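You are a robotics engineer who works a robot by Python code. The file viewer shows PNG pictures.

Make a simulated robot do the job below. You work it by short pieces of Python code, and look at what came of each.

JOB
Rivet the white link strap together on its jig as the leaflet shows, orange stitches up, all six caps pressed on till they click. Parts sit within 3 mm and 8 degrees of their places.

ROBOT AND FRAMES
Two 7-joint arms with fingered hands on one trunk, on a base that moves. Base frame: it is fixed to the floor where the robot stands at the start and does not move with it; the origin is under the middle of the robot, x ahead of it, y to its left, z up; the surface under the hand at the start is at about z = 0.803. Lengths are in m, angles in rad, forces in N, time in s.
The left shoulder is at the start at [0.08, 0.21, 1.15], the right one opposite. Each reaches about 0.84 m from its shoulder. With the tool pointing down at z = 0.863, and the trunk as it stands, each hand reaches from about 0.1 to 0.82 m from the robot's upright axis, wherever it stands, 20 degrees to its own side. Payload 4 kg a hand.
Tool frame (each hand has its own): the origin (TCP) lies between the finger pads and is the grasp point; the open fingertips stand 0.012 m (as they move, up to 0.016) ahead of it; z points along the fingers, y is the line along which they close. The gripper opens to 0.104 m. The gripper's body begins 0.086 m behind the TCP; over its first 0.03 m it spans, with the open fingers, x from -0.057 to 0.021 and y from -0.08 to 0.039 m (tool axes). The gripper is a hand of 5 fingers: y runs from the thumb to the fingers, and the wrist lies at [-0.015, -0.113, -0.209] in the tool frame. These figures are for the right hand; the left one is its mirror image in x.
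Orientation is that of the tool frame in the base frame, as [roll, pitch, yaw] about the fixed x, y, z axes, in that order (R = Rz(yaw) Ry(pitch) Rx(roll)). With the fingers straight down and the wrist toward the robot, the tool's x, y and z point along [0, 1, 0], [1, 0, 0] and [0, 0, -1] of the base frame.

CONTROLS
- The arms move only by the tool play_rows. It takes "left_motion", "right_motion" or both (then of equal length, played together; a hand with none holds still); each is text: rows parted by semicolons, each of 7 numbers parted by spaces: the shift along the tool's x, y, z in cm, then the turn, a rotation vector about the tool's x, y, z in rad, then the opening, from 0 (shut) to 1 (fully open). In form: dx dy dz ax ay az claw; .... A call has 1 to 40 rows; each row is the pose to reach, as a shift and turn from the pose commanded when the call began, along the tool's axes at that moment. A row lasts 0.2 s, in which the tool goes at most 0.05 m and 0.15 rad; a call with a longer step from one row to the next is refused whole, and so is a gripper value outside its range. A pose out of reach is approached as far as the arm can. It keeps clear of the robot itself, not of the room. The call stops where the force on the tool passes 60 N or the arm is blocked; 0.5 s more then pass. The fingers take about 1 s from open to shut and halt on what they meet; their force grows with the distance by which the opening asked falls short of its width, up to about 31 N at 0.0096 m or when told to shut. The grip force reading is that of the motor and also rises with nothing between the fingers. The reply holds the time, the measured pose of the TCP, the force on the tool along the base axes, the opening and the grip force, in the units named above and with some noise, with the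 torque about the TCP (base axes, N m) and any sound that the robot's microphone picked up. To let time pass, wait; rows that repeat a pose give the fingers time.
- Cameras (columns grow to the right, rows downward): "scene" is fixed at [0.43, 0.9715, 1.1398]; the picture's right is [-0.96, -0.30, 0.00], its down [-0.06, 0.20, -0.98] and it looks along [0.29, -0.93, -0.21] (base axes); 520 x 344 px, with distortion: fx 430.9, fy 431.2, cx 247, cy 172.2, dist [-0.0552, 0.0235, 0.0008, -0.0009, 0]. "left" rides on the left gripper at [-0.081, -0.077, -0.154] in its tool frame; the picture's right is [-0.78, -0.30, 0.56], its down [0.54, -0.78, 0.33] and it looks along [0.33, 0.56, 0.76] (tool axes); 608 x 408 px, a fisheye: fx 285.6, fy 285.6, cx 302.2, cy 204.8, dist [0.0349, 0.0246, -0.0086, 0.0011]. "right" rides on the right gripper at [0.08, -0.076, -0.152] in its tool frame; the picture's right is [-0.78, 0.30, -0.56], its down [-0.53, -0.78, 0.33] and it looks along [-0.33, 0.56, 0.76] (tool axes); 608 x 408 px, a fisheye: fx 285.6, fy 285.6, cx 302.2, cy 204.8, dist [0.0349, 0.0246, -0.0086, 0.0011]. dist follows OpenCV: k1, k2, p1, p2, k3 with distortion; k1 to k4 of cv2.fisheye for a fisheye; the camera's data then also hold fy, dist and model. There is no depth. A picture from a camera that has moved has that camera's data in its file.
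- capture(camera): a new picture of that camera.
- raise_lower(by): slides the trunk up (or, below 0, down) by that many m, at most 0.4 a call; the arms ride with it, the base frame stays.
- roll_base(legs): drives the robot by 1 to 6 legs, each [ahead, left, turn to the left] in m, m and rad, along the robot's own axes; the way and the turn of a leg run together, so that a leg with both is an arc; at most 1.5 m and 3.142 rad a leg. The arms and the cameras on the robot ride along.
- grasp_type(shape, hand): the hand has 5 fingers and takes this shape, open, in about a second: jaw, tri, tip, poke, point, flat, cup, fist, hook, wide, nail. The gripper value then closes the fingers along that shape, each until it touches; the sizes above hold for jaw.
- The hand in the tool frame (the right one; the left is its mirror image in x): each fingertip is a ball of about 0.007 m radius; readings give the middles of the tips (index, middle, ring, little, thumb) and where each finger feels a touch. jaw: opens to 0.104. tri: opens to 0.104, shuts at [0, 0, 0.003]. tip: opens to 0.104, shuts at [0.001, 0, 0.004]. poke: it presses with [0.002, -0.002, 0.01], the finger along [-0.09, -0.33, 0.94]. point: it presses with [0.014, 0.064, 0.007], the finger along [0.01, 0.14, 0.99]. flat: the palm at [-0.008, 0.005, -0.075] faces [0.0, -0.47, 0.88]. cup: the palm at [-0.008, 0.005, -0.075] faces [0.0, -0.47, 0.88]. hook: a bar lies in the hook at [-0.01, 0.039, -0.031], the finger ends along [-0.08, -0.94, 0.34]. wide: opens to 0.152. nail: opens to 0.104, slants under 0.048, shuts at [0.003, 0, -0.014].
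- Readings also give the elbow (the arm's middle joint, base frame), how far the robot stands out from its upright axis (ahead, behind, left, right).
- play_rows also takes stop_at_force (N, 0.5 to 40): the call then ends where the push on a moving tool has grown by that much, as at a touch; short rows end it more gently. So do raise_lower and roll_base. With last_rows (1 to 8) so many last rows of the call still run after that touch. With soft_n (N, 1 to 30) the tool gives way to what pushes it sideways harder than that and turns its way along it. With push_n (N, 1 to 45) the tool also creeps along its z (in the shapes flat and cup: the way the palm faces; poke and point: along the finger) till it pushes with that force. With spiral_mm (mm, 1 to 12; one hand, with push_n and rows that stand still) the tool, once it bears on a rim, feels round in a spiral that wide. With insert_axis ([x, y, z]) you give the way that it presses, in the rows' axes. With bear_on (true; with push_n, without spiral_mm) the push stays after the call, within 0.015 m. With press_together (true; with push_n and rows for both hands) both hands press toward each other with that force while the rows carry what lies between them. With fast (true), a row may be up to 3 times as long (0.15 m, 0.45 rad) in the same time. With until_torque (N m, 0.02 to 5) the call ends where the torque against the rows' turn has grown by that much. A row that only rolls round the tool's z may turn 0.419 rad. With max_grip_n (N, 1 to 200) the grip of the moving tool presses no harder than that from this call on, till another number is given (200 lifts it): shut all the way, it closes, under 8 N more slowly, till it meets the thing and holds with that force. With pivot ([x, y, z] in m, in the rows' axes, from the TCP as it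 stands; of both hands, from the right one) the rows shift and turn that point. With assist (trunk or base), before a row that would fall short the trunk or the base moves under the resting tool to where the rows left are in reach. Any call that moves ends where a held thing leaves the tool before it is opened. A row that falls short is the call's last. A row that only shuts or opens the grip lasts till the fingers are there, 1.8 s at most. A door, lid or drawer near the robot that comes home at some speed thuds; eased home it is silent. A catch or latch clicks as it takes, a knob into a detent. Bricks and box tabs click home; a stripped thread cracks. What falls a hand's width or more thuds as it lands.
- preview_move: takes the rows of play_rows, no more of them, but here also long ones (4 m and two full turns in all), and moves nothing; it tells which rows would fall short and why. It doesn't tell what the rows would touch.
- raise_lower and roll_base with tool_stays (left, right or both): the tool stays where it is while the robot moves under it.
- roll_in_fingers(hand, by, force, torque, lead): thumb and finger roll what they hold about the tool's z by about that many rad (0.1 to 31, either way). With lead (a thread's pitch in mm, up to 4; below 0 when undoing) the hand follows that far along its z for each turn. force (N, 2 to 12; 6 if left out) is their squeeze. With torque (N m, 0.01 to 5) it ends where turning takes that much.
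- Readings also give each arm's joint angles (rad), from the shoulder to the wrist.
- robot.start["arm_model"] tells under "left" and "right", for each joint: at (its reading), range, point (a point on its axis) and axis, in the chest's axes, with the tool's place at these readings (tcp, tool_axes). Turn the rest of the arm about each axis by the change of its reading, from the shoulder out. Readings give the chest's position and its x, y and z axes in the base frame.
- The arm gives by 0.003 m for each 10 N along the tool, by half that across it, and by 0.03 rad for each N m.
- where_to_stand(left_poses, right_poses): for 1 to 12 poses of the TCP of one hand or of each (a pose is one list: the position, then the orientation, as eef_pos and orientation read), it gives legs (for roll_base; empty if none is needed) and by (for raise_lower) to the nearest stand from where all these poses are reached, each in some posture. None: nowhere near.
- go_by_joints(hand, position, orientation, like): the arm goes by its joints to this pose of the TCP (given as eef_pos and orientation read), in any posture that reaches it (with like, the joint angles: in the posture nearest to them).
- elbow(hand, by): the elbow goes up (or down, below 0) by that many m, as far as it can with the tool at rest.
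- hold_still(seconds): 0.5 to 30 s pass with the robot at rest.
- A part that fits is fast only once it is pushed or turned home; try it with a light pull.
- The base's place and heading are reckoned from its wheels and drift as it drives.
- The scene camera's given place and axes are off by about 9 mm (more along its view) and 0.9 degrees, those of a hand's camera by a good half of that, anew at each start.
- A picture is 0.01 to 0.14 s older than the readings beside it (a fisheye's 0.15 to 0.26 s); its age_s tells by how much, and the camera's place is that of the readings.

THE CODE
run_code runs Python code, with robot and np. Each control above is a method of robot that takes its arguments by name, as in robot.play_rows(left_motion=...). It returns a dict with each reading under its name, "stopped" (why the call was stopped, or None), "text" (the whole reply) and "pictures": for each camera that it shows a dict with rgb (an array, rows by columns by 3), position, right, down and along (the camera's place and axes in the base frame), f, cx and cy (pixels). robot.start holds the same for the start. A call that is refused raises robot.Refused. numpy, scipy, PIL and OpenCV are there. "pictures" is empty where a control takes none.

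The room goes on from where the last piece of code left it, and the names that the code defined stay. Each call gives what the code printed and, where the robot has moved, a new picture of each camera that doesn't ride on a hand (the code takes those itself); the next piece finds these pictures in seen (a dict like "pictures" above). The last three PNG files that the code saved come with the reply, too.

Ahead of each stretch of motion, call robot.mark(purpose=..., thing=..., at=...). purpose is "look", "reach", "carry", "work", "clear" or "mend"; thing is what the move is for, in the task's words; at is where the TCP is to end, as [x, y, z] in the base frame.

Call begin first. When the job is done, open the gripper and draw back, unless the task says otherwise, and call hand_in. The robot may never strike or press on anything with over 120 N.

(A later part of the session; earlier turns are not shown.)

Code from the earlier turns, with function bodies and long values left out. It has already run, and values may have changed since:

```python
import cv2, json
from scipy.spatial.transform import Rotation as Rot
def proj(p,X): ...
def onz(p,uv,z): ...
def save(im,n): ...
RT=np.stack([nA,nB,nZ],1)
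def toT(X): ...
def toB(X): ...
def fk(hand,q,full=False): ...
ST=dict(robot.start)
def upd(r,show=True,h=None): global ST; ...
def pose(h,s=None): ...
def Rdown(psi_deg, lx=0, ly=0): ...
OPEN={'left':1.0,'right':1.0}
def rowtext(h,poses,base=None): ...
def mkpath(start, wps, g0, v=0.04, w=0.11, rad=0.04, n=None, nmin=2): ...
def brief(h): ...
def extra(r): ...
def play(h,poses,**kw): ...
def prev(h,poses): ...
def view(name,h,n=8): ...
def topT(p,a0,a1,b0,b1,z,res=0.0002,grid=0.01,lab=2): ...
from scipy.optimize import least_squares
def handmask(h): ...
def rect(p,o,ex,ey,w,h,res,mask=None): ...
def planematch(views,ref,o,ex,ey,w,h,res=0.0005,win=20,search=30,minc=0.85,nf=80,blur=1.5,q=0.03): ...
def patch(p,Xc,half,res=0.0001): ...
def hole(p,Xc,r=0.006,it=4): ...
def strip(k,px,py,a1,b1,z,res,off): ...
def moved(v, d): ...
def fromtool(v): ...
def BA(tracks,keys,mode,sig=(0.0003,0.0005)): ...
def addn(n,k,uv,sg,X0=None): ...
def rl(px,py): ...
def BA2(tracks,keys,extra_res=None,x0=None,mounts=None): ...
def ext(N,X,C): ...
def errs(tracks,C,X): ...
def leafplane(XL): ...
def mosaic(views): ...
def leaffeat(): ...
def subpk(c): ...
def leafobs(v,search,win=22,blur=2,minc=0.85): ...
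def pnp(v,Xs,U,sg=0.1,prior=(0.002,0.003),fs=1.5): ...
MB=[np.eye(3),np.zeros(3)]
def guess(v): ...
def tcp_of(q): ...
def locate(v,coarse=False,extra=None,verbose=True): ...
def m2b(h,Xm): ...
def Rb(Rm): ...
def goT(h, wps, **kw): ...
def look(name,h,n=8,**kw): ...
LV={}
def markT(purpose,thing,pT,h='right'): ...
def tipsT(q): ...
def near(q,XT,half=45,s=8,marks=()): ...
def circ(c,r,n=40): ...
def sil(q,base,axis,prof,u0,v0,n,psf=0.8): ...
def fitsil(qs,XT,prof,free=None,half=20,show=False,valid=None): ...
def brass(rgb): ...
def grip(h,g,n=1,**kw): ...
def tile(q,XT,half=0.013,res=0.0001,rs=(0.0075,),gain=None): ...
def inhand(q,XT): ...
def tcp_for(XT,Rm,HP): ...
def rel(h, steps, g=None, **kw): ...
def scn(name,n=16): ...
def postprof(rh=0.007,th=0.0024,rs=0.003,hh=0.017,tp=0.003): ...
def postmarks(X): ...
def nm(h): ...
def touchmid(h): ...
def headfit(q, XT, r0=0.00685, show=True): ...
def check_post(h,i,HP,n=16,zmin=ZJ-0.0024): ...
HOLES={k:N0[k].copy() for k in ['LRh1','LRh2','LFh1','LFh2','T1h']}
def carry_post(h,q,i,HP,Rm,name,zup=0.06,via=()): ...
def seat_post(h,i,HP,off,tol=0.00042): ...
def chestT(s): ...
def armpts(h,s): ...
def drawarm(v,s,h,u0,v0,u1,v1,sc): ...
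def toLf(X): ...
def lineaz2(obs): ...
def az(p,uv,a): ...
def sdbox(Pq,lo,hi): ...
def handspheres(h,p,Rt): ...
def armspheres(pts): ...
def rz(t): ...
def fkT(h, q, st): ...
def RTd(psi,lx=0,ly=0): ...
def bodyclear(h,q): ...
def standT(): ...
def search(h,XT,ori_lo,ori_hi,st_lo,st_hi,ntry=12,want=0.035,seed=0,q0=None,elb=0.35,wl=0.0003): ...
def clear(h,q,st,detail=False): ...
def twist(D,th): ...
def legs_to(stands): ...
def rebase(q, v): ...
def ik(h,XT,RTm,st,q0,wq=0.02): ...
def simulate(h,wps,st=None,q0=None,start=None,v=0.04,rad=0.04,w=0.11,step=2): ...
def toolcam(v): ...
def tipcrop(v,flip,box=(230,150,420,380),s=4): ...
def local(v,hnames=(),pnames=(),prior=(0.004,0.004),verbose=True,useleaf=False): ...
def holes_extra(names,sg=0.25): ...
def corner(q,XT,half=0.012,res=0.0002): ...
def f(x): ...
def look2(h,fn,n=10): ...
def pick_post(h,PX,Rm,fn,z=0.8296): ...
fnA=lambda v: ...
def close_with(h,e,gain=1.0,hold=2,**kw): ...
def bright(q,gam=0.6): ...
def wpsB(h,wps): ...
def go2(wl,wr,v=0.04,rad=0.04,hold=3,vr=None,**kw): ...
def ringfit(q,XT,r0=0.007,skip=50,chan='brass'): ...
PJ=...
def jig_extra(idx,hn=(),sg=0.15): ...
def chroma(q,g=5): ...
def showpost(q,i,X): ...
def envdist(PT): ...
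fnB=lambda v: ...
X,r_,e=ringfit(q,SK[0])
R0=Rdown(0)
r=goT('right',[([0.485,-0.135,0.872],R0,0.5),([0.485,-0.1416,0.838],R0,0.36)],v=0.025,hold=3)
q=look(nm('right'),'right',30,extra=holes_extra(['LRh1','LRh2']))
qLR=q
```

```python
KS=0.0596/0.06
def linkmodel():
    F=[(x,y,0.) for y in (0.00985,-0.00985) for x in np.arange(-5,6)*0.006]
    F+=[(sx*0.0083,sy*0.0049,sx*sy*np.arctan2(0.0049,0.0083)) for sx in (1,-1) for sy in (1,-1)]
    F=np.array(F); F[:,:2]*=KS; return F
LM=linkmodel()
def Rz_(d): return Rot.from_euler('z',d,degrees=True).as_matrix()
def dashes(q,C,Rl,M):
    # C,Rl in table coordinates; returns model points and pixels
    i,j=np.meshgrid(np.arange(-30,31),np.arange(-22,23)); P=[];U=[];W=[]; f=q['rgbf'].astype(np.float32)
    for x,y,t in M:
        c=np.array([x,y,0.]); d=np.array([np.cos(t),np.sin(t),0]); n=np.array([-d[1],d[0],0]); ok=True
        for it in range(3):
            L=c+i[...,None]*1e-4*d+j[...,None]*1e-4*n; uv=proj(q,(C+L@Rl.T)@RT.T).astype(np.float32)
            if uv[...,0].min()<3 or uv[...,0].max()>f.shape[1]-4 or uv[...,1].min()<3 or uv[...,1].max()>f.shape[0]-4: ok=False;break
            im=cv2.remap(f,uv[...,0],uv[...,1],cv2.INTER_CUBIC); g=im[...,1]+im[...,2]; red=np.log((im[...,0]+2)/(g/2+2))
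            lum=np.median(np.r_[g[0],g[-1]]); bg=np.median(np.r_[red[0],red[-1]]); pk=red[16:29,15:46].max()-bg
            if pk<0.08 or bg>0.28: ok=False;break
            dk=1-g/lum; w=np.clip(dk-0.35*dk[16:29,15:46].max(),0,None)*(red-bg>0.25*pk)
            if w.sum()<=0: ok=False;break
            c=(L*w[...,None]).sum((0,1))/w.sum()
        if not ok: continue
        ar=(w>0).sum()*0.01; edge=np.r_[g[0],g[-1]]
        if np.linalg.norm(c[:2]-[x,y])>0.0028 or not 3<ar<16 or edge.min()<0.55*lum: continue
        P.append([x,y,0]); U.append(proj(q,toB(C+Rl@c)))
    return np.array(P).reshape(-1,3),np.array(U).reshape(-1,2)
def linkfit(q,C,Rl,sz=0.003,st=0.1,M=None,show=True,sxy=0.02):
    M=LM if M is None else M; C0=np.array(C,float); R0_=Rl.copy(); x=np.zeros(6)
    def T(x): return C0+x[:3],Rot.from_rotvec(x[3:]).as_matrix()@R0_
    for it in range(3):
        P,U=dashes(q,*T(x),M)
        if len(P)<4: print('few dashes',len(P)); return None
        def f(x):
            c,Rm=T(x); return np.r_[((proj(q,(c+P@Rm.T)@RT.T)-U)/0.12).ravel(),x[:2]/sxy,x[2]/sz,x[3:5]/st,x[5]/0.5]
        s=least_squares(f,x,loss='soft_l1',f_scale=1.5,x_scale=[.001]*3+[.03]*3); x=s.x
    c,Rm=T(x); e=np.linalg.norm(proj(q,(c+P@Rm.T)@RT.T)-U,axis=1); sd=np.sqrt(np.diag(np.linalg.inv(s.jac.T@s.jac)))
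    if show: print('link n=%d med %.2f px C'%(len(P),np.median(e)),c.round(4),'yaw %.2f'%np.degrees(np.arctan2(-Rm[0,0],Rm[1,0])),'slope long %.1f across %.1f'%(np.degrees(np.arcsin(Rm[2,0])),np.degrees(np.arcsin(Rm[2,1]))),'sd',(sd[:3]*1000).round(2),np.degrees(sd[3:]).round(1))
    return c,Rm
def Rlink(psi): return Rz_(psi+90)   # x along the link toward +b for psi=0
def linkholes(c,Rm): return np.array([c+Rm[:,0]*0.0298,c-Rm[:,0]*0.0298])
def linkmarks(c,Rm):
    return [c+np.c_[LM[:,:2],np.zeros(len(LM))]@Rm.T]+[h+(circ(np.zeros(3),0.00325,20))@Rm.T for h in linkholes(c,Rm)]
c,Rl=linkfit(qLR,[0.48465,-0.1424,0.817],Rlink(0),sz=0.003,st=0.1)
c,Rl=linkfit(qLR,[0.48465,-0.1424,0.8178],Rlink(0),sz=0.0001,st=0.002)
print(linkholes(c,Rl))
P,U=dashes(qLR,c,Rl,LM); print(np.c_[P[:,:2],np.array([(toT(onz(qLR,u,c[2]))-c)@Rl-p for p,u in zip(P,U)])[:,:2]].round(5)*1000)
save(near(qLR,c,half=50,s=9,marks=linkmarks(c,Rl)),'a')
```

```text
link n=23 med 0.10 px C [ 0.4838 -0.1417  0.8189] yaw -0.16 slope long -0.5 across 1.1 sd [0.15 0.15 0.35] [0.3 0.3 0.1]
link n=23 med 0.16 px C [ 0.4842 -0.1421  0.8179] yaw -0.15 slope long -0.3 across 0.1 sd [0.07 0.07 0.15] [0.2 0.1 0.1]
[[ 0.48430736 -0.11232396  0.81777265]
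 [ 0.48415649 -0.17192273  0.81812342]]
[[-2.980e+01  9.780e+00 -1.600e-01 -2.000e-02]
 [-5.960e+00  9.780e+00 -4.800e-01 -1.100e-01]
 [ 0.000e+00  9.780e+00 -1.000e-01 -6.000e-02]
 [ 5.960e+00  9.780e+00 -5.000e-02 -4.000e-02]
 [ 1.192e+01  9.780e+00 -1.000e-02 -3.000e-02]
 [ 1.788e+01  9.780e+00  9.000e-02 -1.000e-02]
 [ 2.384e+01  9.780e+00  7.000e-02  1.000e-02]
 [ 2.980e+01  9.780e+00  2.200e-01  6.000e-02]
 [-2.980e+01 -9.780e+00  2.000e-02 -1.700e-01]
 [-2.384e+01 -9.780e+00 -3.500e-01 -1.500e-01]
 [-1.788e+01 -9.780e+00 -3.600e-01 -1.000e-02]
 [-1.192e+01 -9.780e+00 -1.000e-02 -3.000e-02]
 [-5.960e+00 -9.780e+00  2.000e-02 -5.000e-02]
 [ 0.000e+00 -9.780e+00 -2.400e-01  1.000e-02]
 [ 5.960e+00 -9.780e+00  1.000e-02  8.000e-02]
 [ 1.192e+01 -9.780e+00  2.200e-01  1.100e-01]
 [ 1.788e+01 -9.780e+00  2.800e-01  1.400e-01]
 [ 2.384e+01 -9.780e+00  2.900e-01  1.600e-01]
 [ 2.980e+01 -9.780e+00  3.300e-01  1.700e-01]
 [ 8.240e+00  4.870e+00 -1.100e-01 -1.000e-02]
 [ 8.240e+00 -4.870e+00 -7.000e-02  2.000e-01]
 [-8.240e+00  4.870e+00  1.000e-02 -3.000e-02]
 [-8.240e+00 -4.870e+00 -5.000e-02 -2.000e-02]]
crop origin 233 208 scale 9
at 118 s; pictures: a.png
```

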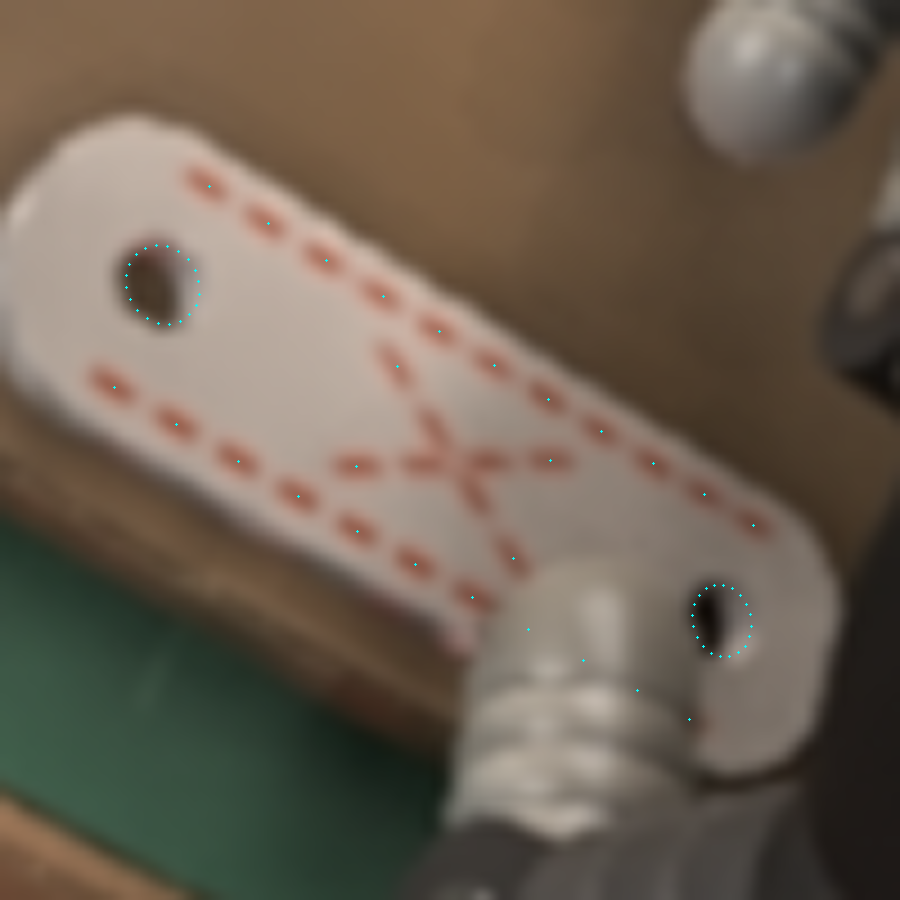

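```python
cF=np.array([0.5042,0.308,0.8178]); RF=Rlink(19.7); obs=[]
for k,qq in LV.items():
    try:
        u=proj(qq,toB(cF))
        if not(30<u[0]<578 and 30<u[1]<378): continue
        P,U=dashes(qq,cF,RF,LM)
        if len(P)>=14: obs.append((k,qq,P,U)); print(k,len(P),toT(qq['position']).round(3))
    except Exception as ex: print(k,ex)
def f(x,obs):
    return np.concatenate([((proj(qq,(x[:3]+(P*[x[4],x[5],1])@Rlink(x[3]).T)@RT.T)-U)/0.2).ravel() for k,qq,P,U in obs])
s=least_squares(f,np.r_[cF,19.7,1,1],args=(obs,),loss='soft_l1',x_scale=[.001,.001,.001,1,.01,.01]); print(s.x, np.median(np.abs(s.fun))*0.2)
for o in obs[::3]:
    rr=linkfit(o[1],s.x[:3],Rlink(s.x[3]),st=0.002)
```

```text
r3 26 [0.396 0.22  0.992]
r4 25 [0.411 0.157 1.026]
r2 26 [0.401 0.213 1.044]
r5 23 [0.412 0.158 0.993]
r6 23 [0.412 0.158 0.992]
r7 26 [0.516 0.279 1.024]
r8 26 [0.515 0.28  1.017]
r9 26 [0.516 0.28  1.017]
r17 26 [0.517 0.277 1.02 ]
r18 26 [0.517 0.278 1.019]
r19 26 [0.519 0.279 1.018]
r20 26 [0.518 0.277 1.019]
l108 26 [0.496 0.281 1.019]
l109 26 [0.498 0.28  1.017]
l110 26 [0.498 0.28  1.017]
l112 26 [0.497 0.278 1.017]
l114 26 [0.497 0.279 1.015]
l116 26 [0.497 0.281 1.014]
l117 26 [0.499 0.291 1.056]
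[ 0.50375687  0.30769289  0.81823501 19.86194443  0.99926446  0.98989242] 0.14290992564195903
link n=26 med 0.07 px C [0.5042 0.3078 0.8177] yaw 19.89 slope long 0.1 across 0.4 sd [0.11 0.09 0.18] [0.1 0.2 0.1]
link n=23 med 0.07 px C [0.5046 0.3082 0.8173] yaw 19.97 slope long 0.1 across 0.2 sd [0.14 0.21 0.25] [0.1 0.2 0.1]
link n=26 med 0.13 px C [0.5036 0.3077 0.8179] yaw 19.88 slope long 0.1 across 0.0 sd [0.02 0.03 0.18] [0.1 0.1 0.1]
link n=26 med 0.12 px C [0.5036 0.3077 0.8179] yaw 19.88 slope long 0.1 across 0.0 sd [0.02 0.03 0.19] [0.1 0.1 0.1]
link n=26 med 0.14 px C [0.5039 0.3079 0.8175] yaw 19.87 slope long 0.0 across 0.1 sd [0.02 0.03 0.19] [0.1 0.1 0.1]
link n=26 med 0.12 px C [0.5039 0.308  0.8173] yaw 19.86 slope long 0.0 across 0.1 sd [0.02 0.03 0.19] [0.1 0.1 0.1]
link n=26 med 0.12 px C [0.5038 0.308  0.8172] yaw 19.85 slope long 0.0 across 0.0 sd [0.02 0.03 0.26] [0.1 0.1 0.1]
at 118 s; pictures: none, as the robot has not moved
```

```python
LM[:,1]*=0.99; ZL=0.818
NAIL={'right':np.array([0.002,-0.0004,-0.0142]),'left':np.array([-0.002,-0.0004,-0.0142])}
HOLES['LRh1']=toB([0.4843,-0.1118,0.817])
t=np.array([0.4838+0.0012,-0.1437,0.8135])
r=goT('right',[(t,Rdown(-0.15),0.36)],v=0.012,hold=3)
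q=look(nm('right'),'right',16,extra=holes_extra(['LRh1']))
c,Rl=linkfit(q,[0.4838,-0.1417,ZL],Rlink(0),st=0.01)
print('link in hand',inhand(q,c)*1000, ST['right_fingertips'])
save(near(q,c,half=55,s=8,marks=[tipsT(q)]),'a')
```

```text
> left_mean force: [-0.29, -0.07, -0.24]
  > right_mean force: [0.06, -0.13, -0.24]
  > right joints allow a turn about the tool's z of: [2.618, -0.698]
right T [ 0.475  -0.1522  0.8125] F [0.3, 0.0, -0.6] gap 0.0375 grip 0.1 q [0.892, 1.138, -1.244, 0.939, 1.463, -1.051, -0.752] t 119.6 chest z 1.1475
loc n=6 med 0.10 px; tcp T [ 0.4837 -0.1433  0.8139] vs reading mm [ 1.4  1.9 -0.1] rot mrad [-2.2  0.2  3.1] sd mm 0.86
link n=22 med 0.10 px C [ 0.4834 -0.1414  0.8194] yaw 0.06 slope long -0.1 across 0.1 sd [0.13 0.12 0.24] [0.2 0.2 0.1]
link in hand [ 1.86852385 -0.29503962 -5.57549136] [[0.0019, 0.0264, -0.0138], [-0.0093, -0.0041, -0.0466], [-0.0252, -0.007, -0.0545], [-0.0358, -0.0075, -0.0608], [0.001, -0.0272, -0.0146]]
crop origin 244 193 scale 8
at 120 s; pictures: scene, a.png
```

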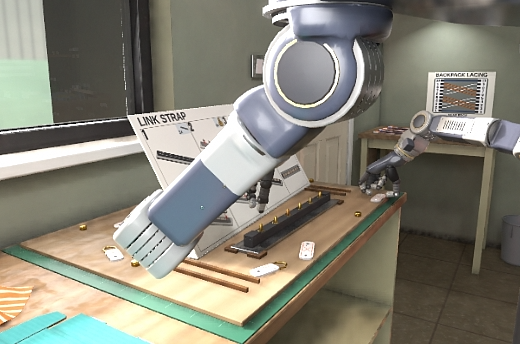

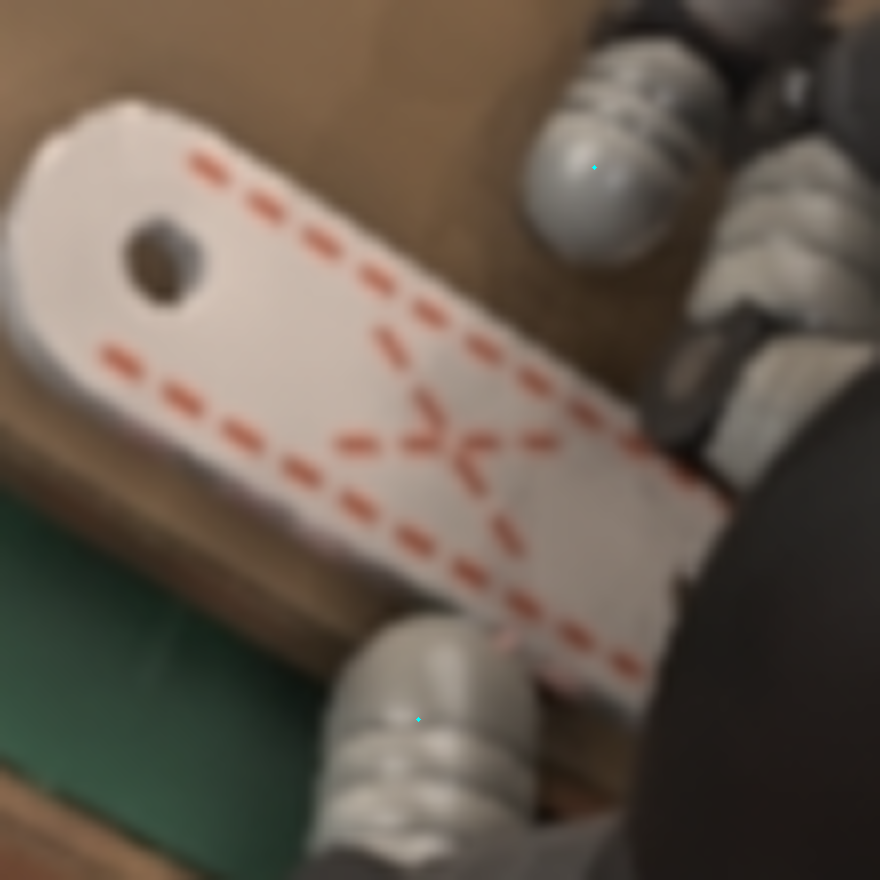

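```python
r=rel('right',[(0,0,-0.0015,0.33),(0,0,-0.003,0.31)])
r=grip('right',0.31,n=4,push_n=3)
q=look(nm('right'),'right',10,extra=holes_extra(['LRh1']))
c,Rl=linkfit(q,[0.4838,-0.1417,ZL],Rlink(0),st=0.01)
print('link in hand',inhand(q,c)*1000, ST['right_fingertips'])
save(near(q,c,half=55,s=8,marks=[tipsT(q)]),'a')
```

```text
> right joints allow a turn about the tool's z of: [2.618, -0.698]
right T [ 0.4756 -0.1525  0.809 ] F [-0.4, 0.0, 0.5] gap 0.0312 grip 0.1 q [0.888, 1.136, -1.244, 0.935, 1.461, -1.047, -0.756] t 120.5 chest z 1.1475
  > left_mean force: [0.35, 0.01, -0.01]
  > right_mean force: [-0.08, -0.28, 0.0]
  > right_touch: [[0.0055, 0.0193, -0.0069], -, -, -, -]
  > right joints allow a turn about the tool's z of: [2.618, -0.698]
right T [ 0.4757 -0.1532  0.8055] F [-0.8, 0.5, 1.1] gap 0.0313 grip 0.0 q [0.887, 1.127, -1.244, 0.927, 1.459, -1.04, -0.764] t 121.5 chest z 1.1475
[[0.0016, 0.0225, -0.0143], [0.0021, -0.0236, -0.0151]]
loc n=6 med 0.08 px; tcp T [ 0.4841 -0.1428  0.8084] vs reading mm [1.1 3.3 1.4] rot mrad [-1.4 -1.2  1.6] sd mm 0.89
link n=21 med 0.16 px C [ 0.4836 -0.1414  0.8191] yaw 0.11 slope long -0.3 across 0.1 sd [0.15 0.13 0.26] [0.2 0.3 0.1]
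link in hand [  1.39526958  -0.4430241  -10.77331939] [[0.0016, 0.0225, -0.0143], [-0.0079, -0.0045, -0.0479], [-0.0243, -0.007, -0.0563], [-0.037, -0.0074, -0.0622], [0.0021, -0.0236, -0.0151]]
crop origin 249 191 scale 8
at 121 s; pictures: scene, a.png
```

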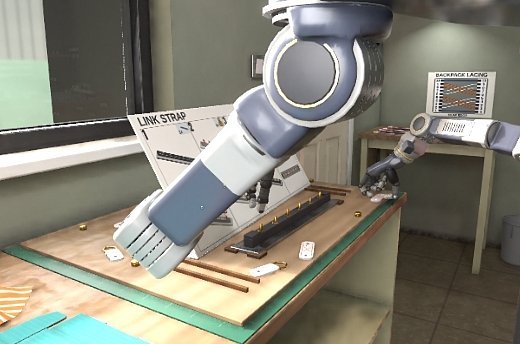

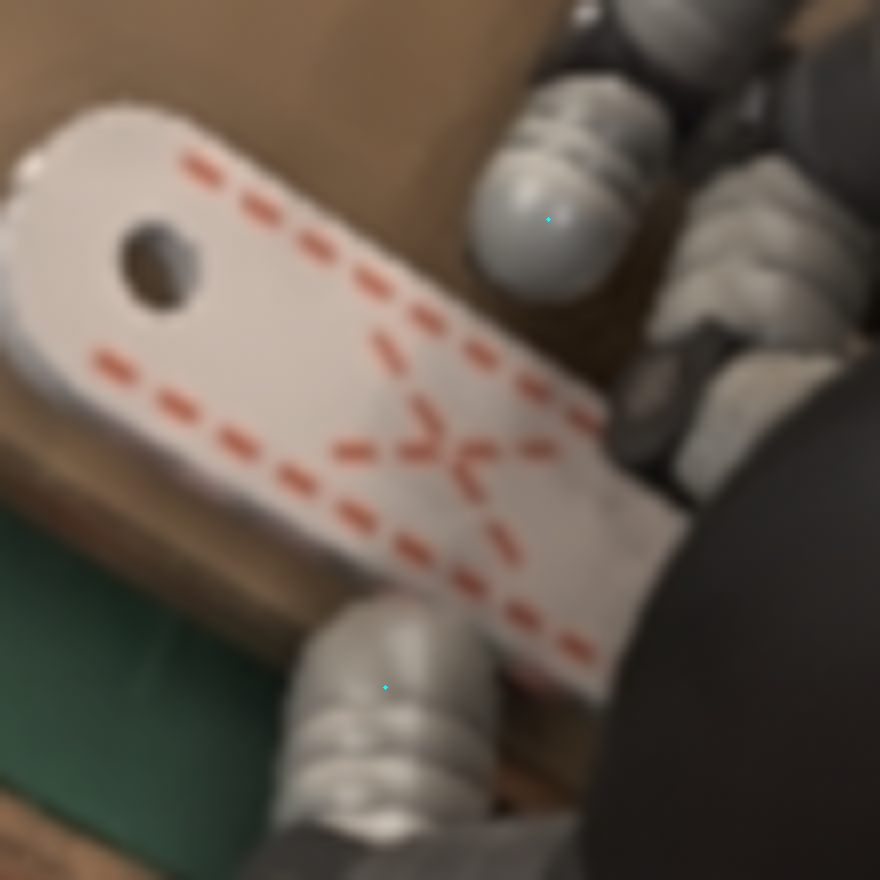

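```python
r=grip('right',0,n=2,push_n=3,max_grip_n=5)
q=look(nm('right'),'right',10,extra=holes_extra(['LRh1']))
c,Rl=linkfit(q,[0.4838,-0.1417,ZL],Rlink(0),st=0.1)
print('link in hand',inhand(q,c)*1000, ST['right_fingertips'])
save(near(q,c,half=55,s=8,marks=[tipsT(q)]),'a')
```

```text
> left_mean force: [0.31, 0.11, 0.57]
  > right_mean force: [-0.83, 0.8, 3.05]
  > right_touch: [[0.0008, 0.0135, -0.0092], -, -, -, [-0.0004, -0.0128, -0.0095]]
  > right joints allow a turn about the tool's z of: [2.618, -0.698]
right T [ 0.4757 -0.1528  0.8054] F [-0.5, 0.5, 2.7] gap 0.022 grip 5.1 q [0.887, 1.127, -1.243, 0.927, 1.459, -1.04, -0.766] t 123.0 chest z 1.1482
[[0.0024, 0.0181, -0.0143], [0.0017, -0.0188, -0.0149]]
loc n=6 med 0.15 px; tcp T [ 0.485  -0.1433  0.8068] vs reading mm [ 2.   2.5 -0.1] rot mrad [-1.2  0.8  2.7] sd mm 0.87
link n=21 med 0.21 px C [ 0.4842 -0.1416  0.8185] yaw 0.77 slope long -0.0 across -0.7 sd [0.17 0.15 0.29] [0.2 0.3 0.1]
link in hand [  1.68942237  -0.7822321  -11.72420862] [[0.0024, 0.0181, -0.0143], [-0.009, -0.0043, -0.0549], [-0.0256, -0.0075, -0.0618], [-0.0352, -0.0082, -0.067], [0.0017, -0.0188, -0.0149]]
crop origin 250 191 scale 8
at 123 s; pictures: scene, a.png
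```

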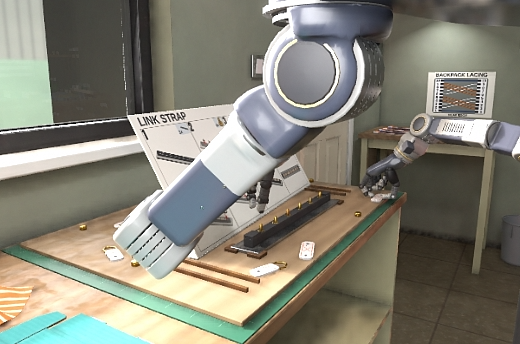

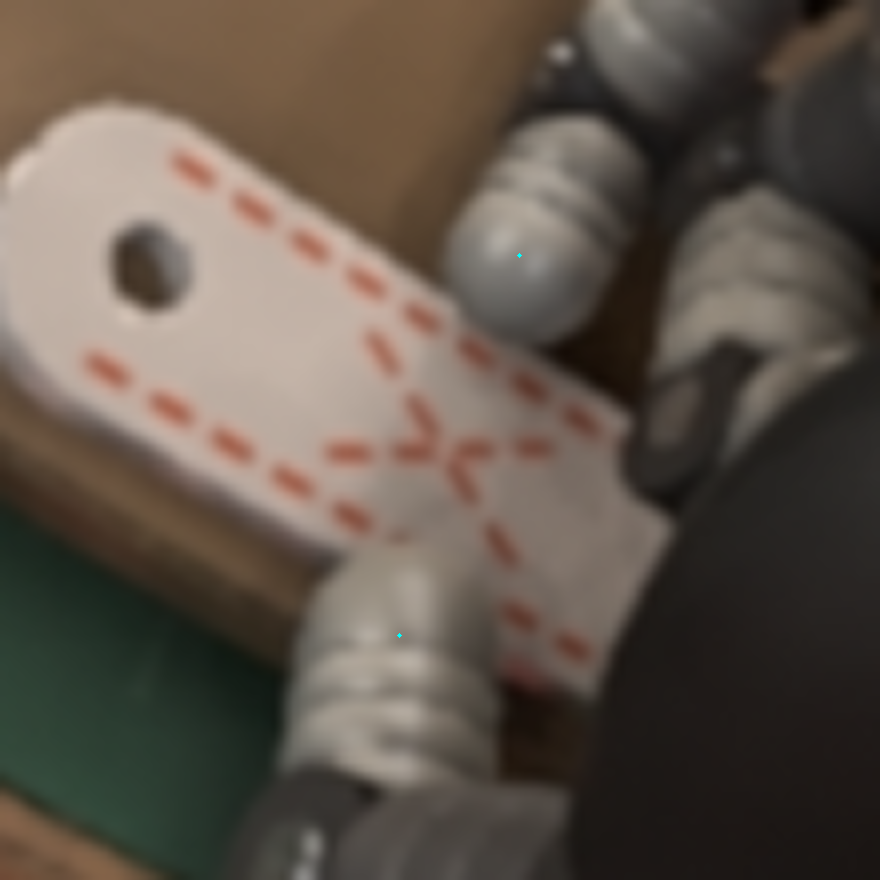

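```python
markT('carry','lower link',[0.597,0.045,0.836],'right')
r=rel('right',[(0,0,0.004),(0,0,0.011),(0,0,0.019),(0,0,0.027),(0,0,0.033)]+[(0,0,0.035)]*3)
def linkin(q,HL,**kw):
    p,Rt=q['tcp']; c=toT(p+Rt@HL[0]); Rl=RT.T@Rt@HL[1]
    rr=linkfit(q,c,Rl,**kw)
    if rr is None: return None
    c,Rl=rr; H=(inhand(q,c),Rt.T@RT@Rl); print('in hand mm',(H[0]*1000).round(2),'axis',H[1][:,0].round(3)); return c,Rl,H
HL=(inhand(q,c),q['tcp'][1].T@RT@Rl)
q=look(nm('right'),'right',12)
save(q['rgb'],'b')
c,Rl,HL=linkin(q,HL,st=0.2)
save(near(q,c,half=55,s=8,marks=linkmarks(c,Rl)),'a')
```

```text
> left_mean force: [-0.27, -0.41, -0.17]
  > right_mean force: [-0.22, 0.0, -0.12]
  > right_touch: [[-0.0011, 0.013, -0.0082], -, -, -, [-0.0007, -0.0129, -0.0086]]
  > right joints allow a turn about the tool's z of: [2.618, -0.698]
right T [ 0.4752 -0.1529  0.837 ] F [0.2, 0.1, 0.2] gap 0.0212 grip 4.7 q [0.899, 1.173, -1.22, 0.972, 1.456, -1.098, -0.714] t 124.7 chest z 1.1476
loc n=9 med 0.11 px; tcp T [ 0.4838 -0.144   0.8396] vs reading mm [1.4 1.8 1.1] rot mrad [-1.2  0.4  3.9] sd mm 0.93
link n=20 med 0.23 px C [ 0.4832 -0.1421  0.8494] yaw -0.41 slope long -10.2 across -0.1 sd [0.15 0.13 0.28] [0.3 0.4 0.1]
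in hand mm [ 1.87 -0.65 -9.8 ] axis [0.984 0.009 0.177]
crop origin 248 192 scale 8
at 125 s; pictures: scene, b.png, a.png
```

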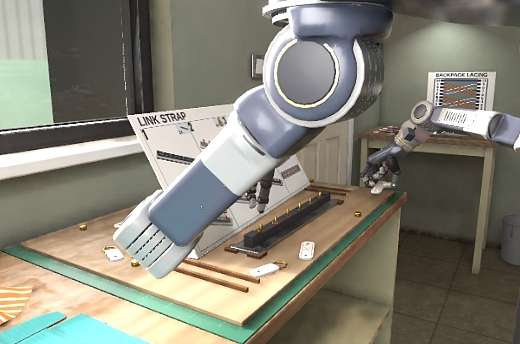

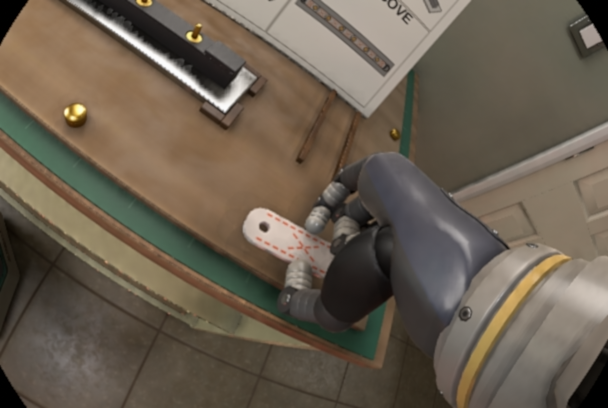

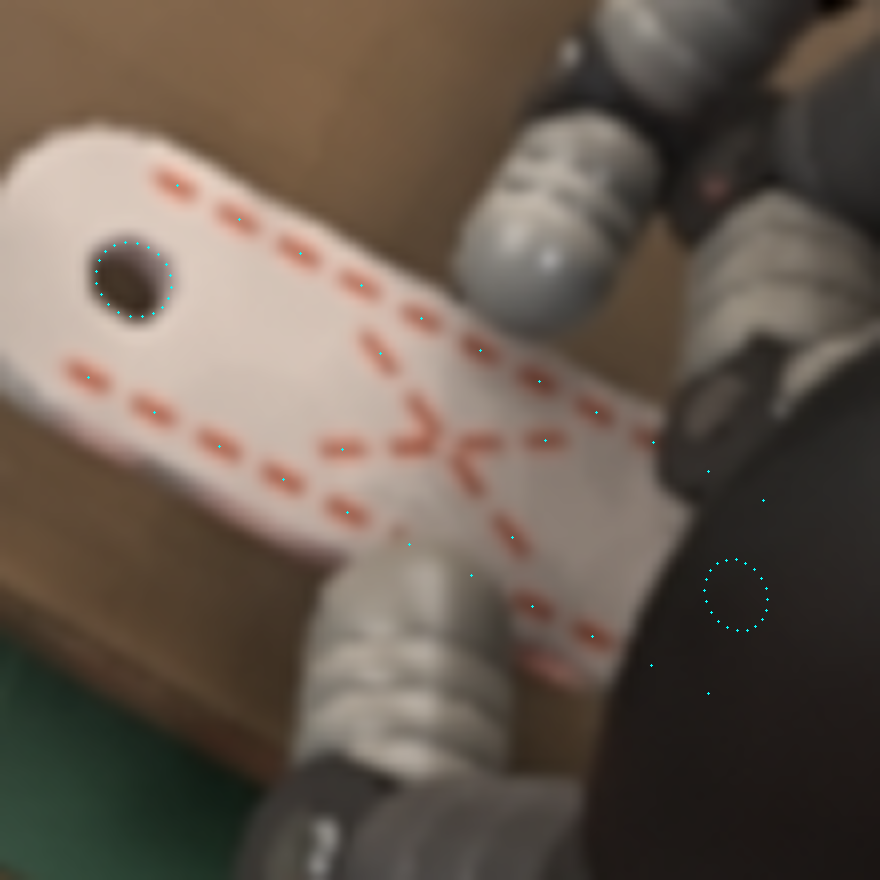

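```python
def linktarget(i,j,z,HL,flip=False):
    A,B=PJ[i],PJ[j]; c=(A+B)/2; c[2]=z; d=A-B; psi=np.degrees(np.arctan2(-d[0],d[1]))
    Rm=RT@Rlink(psi+(180 if flip else 0))@HL[1].T; return c-toT(Rm@HL[0]),Rm
t,Rm=linktarget(4,5,0.868,HL); print(t,toT(Rm[:,2]))
wps=[([0.50,-0.115,0.866],Rdown(0),0),(t+[-0.02,-0.03,0.010],Rm,0),(t,Rm,0)]
simulate('right',wps)
r=goT('right',wps,v=0.03,hold=3)
EXR=jig_extra([0,1,2,3])
q=look(nm('right'),'right',16,extra=EXR)
save(q['rgb'],'b')
c,Rl,HL=linkin(q,HL,st=0.2)
print((linkholes(c,Rl)-[PJ[4],PJ[5]])*1000)
save(near(q,c,half=60,s=8,marks=linkmarks(c,Rl)+[PJ[4]+[0,0,0.0148],PJ[5]+[0,0,0.0148]]),'a')
```

```text
[0.59773353 0.04646989 0.8580282 ] [ 0.00569574  0.17693562 -0.98420595]
0 [ 0.485 -0.141  0.846] e 0.0000 0.185 hand8-panel (table 0.054) [ 0.9   1.18 -1.22  0.99  1.45 -1.1  -0.69]
2 [ 0.51  -0.097  0.866] e 0.0000 0.166 hand8-panel (table 0.074) [ 0.87  1.19 -1.25  1.12  1.41 -1.11 -0.5 ]
4 [ 0.546 -0.037  0.867] e 0.0000 0.132 hand8-panel (table 0.075) [ 0.79  1.18 -1.26  1.19  1.38 -1.1  -0.31]
6 [0.583 0.024 0.865] e 0.0000 0.096 hand8-panel (table 0.072) [ 0.69  1.16 -1.28  1.22  1.34 -1.07 -0.13]
8 [0.598 0.046 0.858] e 0.0000 0.078 hand8-panel (table 0.065) [ 0.64  1.15 -1.3   1.23  1.3  -1.04 -0.06]
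  > left_mean force: [-0.12, -0.04, -0.24]
  > right_mean force: [-0.11, 0.26, 0.11]
  > right_touch: [[-0.0021, 0.0128, -0.0078], -, -, -, [-0.0009, -0.0133, -0.0063]]
  > right joints allow a turn about the tool's z of: [2.443, -1.222]
right T [0.5897 0.0389 0.8578] F [0.3, 0.2, 0.2] gap 0.0211 grip 4.8 q [0.649, 1.147, -1.299, 1.246, 1.302, -1.033, -0.066] t 127.6 chest z 1.1496
loc n=53 med 0.06 px; tcp T [0.596  0.0489 0.8581] vs reading mm [ 1.   1.8 -1.2] rot mrad [-0.6  3.9  2.5] sd mm 0.12
link n=18 med 0.12 px C [0.5947 0.0493 0.8691] yaw -1.86 slope long -1.0 across 0.9 sd [0.17 0.09 0.32] [0.3 0.4 0.1]
in hand mm [  2.33  -1.18 -10.74] axis [0.98  0.009 0.197]
[[-2.49079097  2.70863728 27.17827234]
 [-2.18481255  2.68170034 28.16297313]]
crop origin 243 187 scale 8
at 128 s; pictures: scene, b.png, a.png
```

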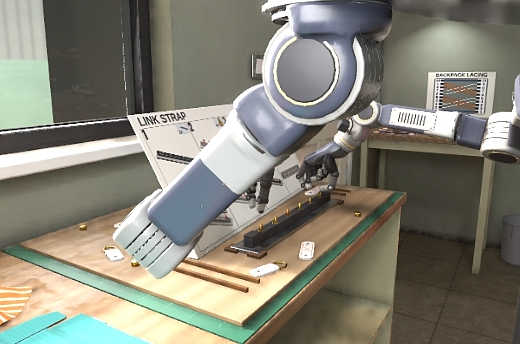

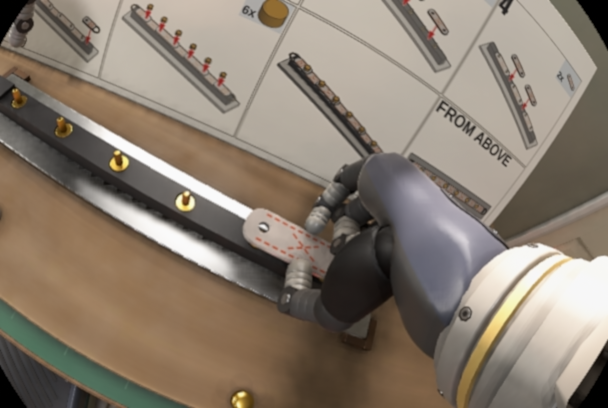

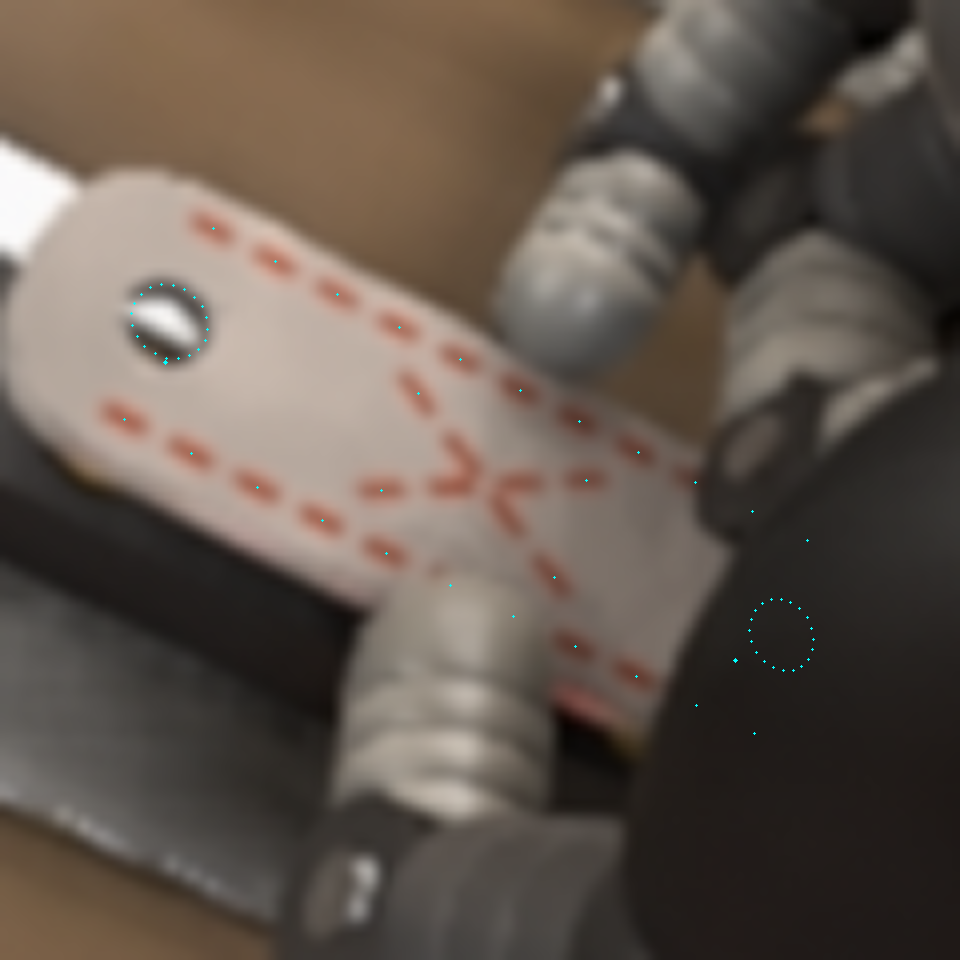

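```python
def linkstep(h,i,j,c,Rl,z,n=3,hold=3,gain=1.0,rot=True,flip=False,**kw):
    # move the link from its seen pose to over posts i,j with its top at z
    A,B=PJ[i],PJ[j]; cg=(A+B)/2; cg[2]=z; d=A-B; psi=np.degrees(np.arctan2(-d[0],d[1])); Rg=Rlink(psi+(180 if flip else 0))
    w=Rot.from_matrix(Rg@Rl.T).as_rotvec()*(1 if rot else 0); dd=(cg-c)*[gain,gain,1]
    p0,R0=pose(h); Mb=MB[0].T@RT; cb=p0+R0@HL[0]; ps=[]
    for f in list(np.arange(1,n+1)/n)+[1]*hold:
        fl=min(1,f*1.5); dR=Rot.from_rotvec(Mb@w*fl).as_matrix(); ps.append((cb+Mb@(dd*[fl,fl,f])+dR@(p0-cb),dR@R0,OPEN[h]))
    return play(h,ps,**kw)
def linkcheck(h,i,j,ex,n=16,flip=False,**kw):
    global HL
    q=look(nm(h),h,n,extra=ex); c,Rl,HL=linkin(q,HL,**kw); hs=linkholes(c,Rl)[::-1 if flip else 1]
    print('holes minus posts mm',((hs-[PJ[i],PJ[j]])*1000).round(2).tolist())
    save(near(q,c,half=60,s=8,marks=linkmarks(c,Rl)+[PJ[i]+[0,0,0.0148],PJ[j]+[0,0,0.0148]]),'a'); return q,c,Rl
r=linkstep('right',4,5,c,Rl,0.8618)
q,c,Rl=linkcheck('right',4,5,EXR,st=0.2)
s=scn(nm('scene'),24)
save(near(s,c,half=25,s=16,marks=[linkholes(c,Rl)]),'b')
```

```text
> left_mean force: [0.06, -0.05, 0.24]
  > right_mean force: [0.0, -0.06, -0.42]
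  > right_touch: [[-0.0015, 0.0127, -0.0081], -, -, -, [-0.001, -0.012, -0.0068]]
  > right joints allow a turn about the tool's z of: [2.443, -1.222]
right T [0.5932 0.0356 0.8496] F [-0.5, 1.0, -0.6] gap 0.0211 grip 5.3 q [0.649, 1.126, -1.29, 1.223, 1.309, -1.011, -0.094] t 128.9 chest z 1.1496
loc n=52 med 0.06 px; tcp T [0.5985 0.0453 0.8513] vs reading mm [0.  1.3 0.2] rot mrad [0.7 0.4 4. ] sd mm 0.12
link n=20 med 0.19 px C [0.5974 0.0454 0.8618] yaw -2.46 slope long -0.7 across -0.6 sd [0.15 0.08 0.27] [0.3 0.3 0.1]
in hand mm [  2.13  -0.94 -10.29] axis [0.978 0.012 0.206]
holes minus posts mm [[0.43, -1.2, 20.04], [0.12, -1.21, 20.74]]
crop origin 243 187 scale 8
crop origin 289 166 scale 16
at 129 s; pictures: scene, a.png, b.png
```

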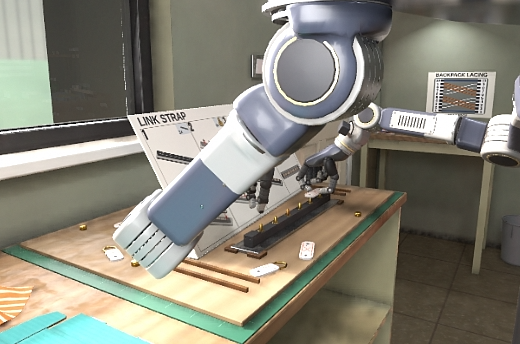

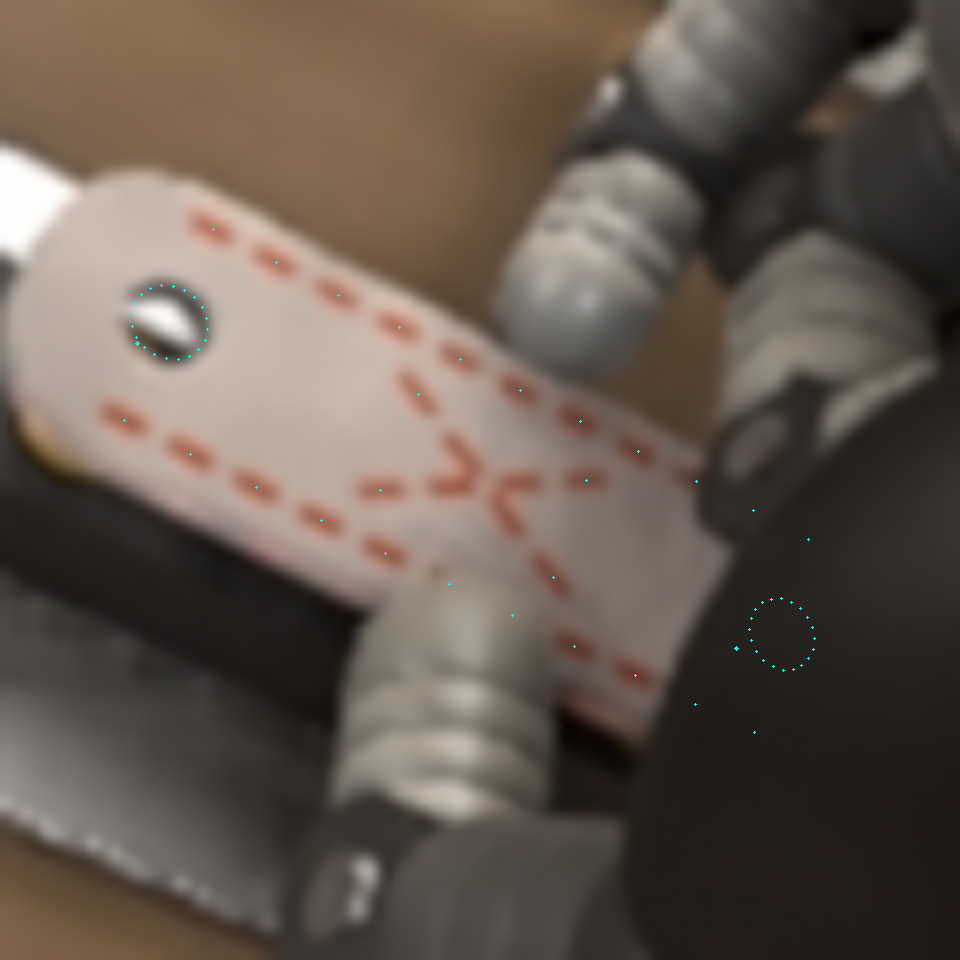

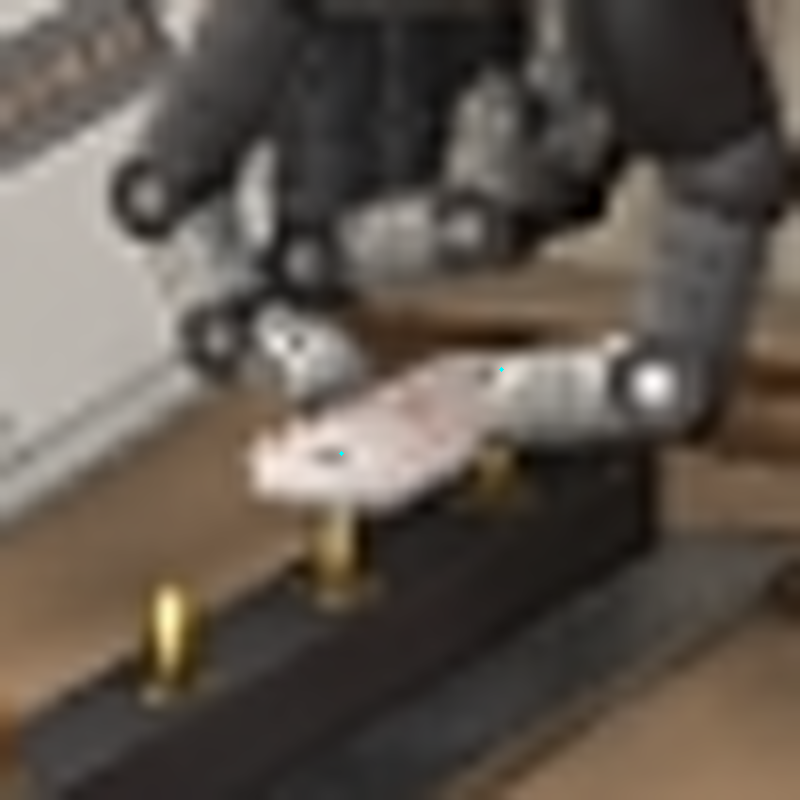

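```python
s=scn(nm('scene'),60); sL=s
def scn_post(s,X,z0=0.003,z1=0.008):
    out=[]
    rt=toT(s['right']); rt[2]=0; rt/=np.linalg.norm(rt); xs=np.arange(-70,71)*1e-4
    for z in np.linspace(z0,z1,5):
        uv=proj(s,(np.array(X)+[0,0,z]+xs[:,None]*rt)@RT.T).astype(np.float32); im=cv2.remap(s['rgbf'].astype(np.float32),uv[None,:,0],uv[None,:,1],cv2.INTER_CUBIC)[0]
        ch=(im[:,0]+im[:,1])/2-im[:,2]; w=np.clip(ch-0.3*ch.max(),0,0.4*ch.max()); out.append((w*xs).sum()/w.sum())
    return np.round(np.array(out)*1000,2)
for i in range(6): print(i,scn_post(s,PJ[i]))
for hh in linkholes(c,Rl):
    u=proj(s,toB(hh)); u0,v0=int(round(u[0])),int(round(u[1])); g=s['rgbf'][v0-2:v0+3,u0-4:u0+4].mean(2); print(u,u0-4,v0-2); print(g.round(0))
print('mm/px',1000*np.linalg.norm(toT(s['position'])-c)/s['f'], toT(s['right']))
save(near(s,c,half=20,s=22,marks=[linkholes(c,Rl),PJ[3]+[0,0,0.0148],PJ[4]+[0,0,0.005],PJ[5]+[0,0,0.005],PJ[3]+[0,0,0.005]]),'b')
```

```text
0 [-1.78 -1.91 -1.94 -1.88 -1.75]
1 [-1.04 -1.23 -1.38 -1.48 -1.46]
2 [-1.32 -1.54 -1.61 -1.62 -1.51]
3 [-1.33 -1.43 -1.49 -1.49 -1.43]
4 [-1.12 -1.37 -1.57 -1.63 -1.58]
5 [-0.33 -0.41 -0.51 -0.78 -1.13]
[309.81325337 193.86119958] 306 192
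[[102. 163. 146. 198. 199. 195. 192. 187.]
 [158. 215. 219. 221. 212. 203. 198. 192.]
 [213. 222. 189. 143. 169. 221. 207. 200.]
 [229. 224. 224. 214. 206. 207. 205. 190.]
 [189. 202. 205. 204. 197. 189. 189. 176.]]
[319.83677179 188.58989371] 316 187
[[ 47.  43.  39.  35.  30.  33.  60.  87.]
 [122. 145. 154. 141. 161. 177. 167. 175.]
 [158. 160. 146. 123. 213. 201. 162. 166.]
 [161. 160. 157. 174. 190. 154. 154. 156.]
 [163. 164. 160. 159. 159. 145. 140. 141.]]
mm/px 2.575120619307967 [-0.85362995 -0.52091032 -0.00617546]
crop origin 294 171 scale 22
at 129 s; pictures: b.png
```

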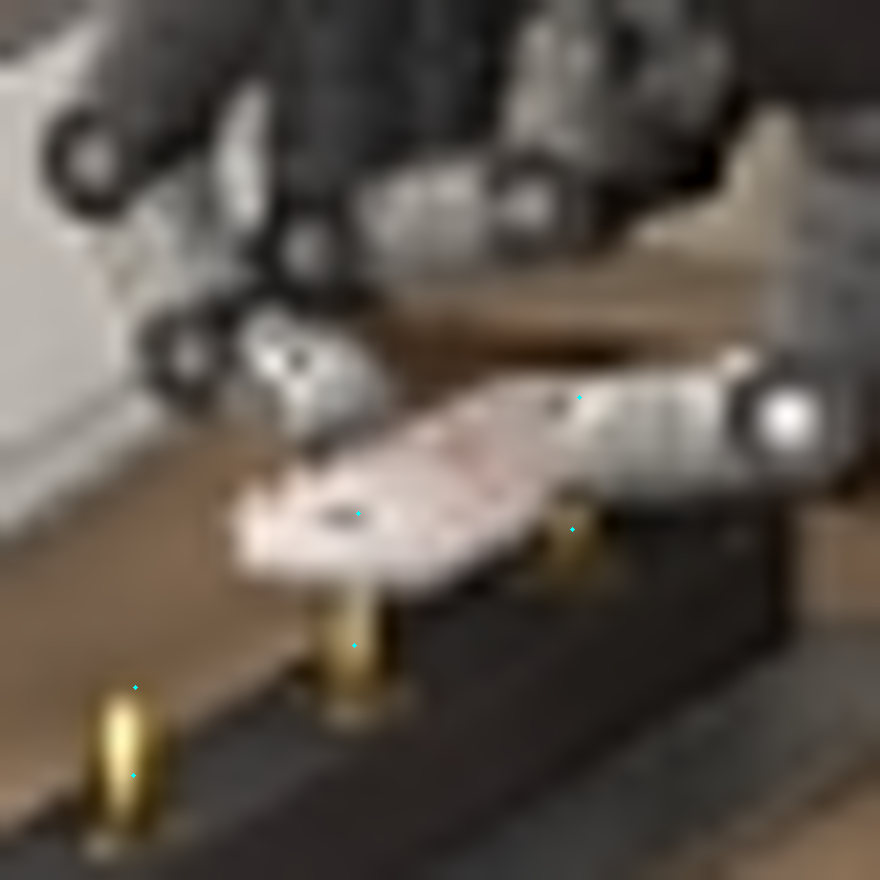

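```python
r=rel('right',[(-0.0003,0.0007,-0.0005),(-0.0004,0.0010,-0.0015),(-0.0004,0.0010,-0.003),(-0.0004,0.0010,-0.005),(-0.0004,0.0010,-0.007)]+[(-0.0004,0.0010,-0.007)]*3)
q,c,Rl=linkcheck('right',4,5,EXR,st=0.2)
s=scn(nm('scene'),24)
save(near(s,c,half=20,s=22),'b')
```

```text
> left_mean force: [-0.04, 0.08, -0.1]
  > right_mean force: [-0.27, -0.12, 0.13]
  > right_touch: [[-0.0027, 0.013, -0.0083], -, -, -, [-0.0011, -0.0129, -0.0074]]
  > right joints allow a turn about the tool's z of: [2.443, -1.047]
right T [0.5938 0.0343 0.8425] F [-0.8, 0.1, 0.2] gap 0.0211 grip 5.0 q [0.648, 1.112, -1.293, 1.213, 1.304, -1.0, -0.106] t 130.6 chest z 1.1496
loc n=50 med 0.08 px; tcp T [0.5988 0.0453 0.8443] vs reading mm [-0.3  2.7  0.3] rot mrad [0.3 0.3 4.3] sd mm 0.12
link n=20 med 0.17 px C [0.5976 0.0454 0.855 ] yaw -2.64 slope long -1.6 across -0.6 sd [0.18 0.09 0.34] [0.3 0.4 0.1]
in hand mm [  2.2   -0.99 -10.49] axis [0.975 0.015 0.221]
holes minus posts mm [[0.73, -1.16, 12.83], [0.23, -1.14, 14.46]]
crop origin 243 187 scale 8
crop origin 294 173 scale 22
at 131 s; pictures: scene, a.png, b.png
```

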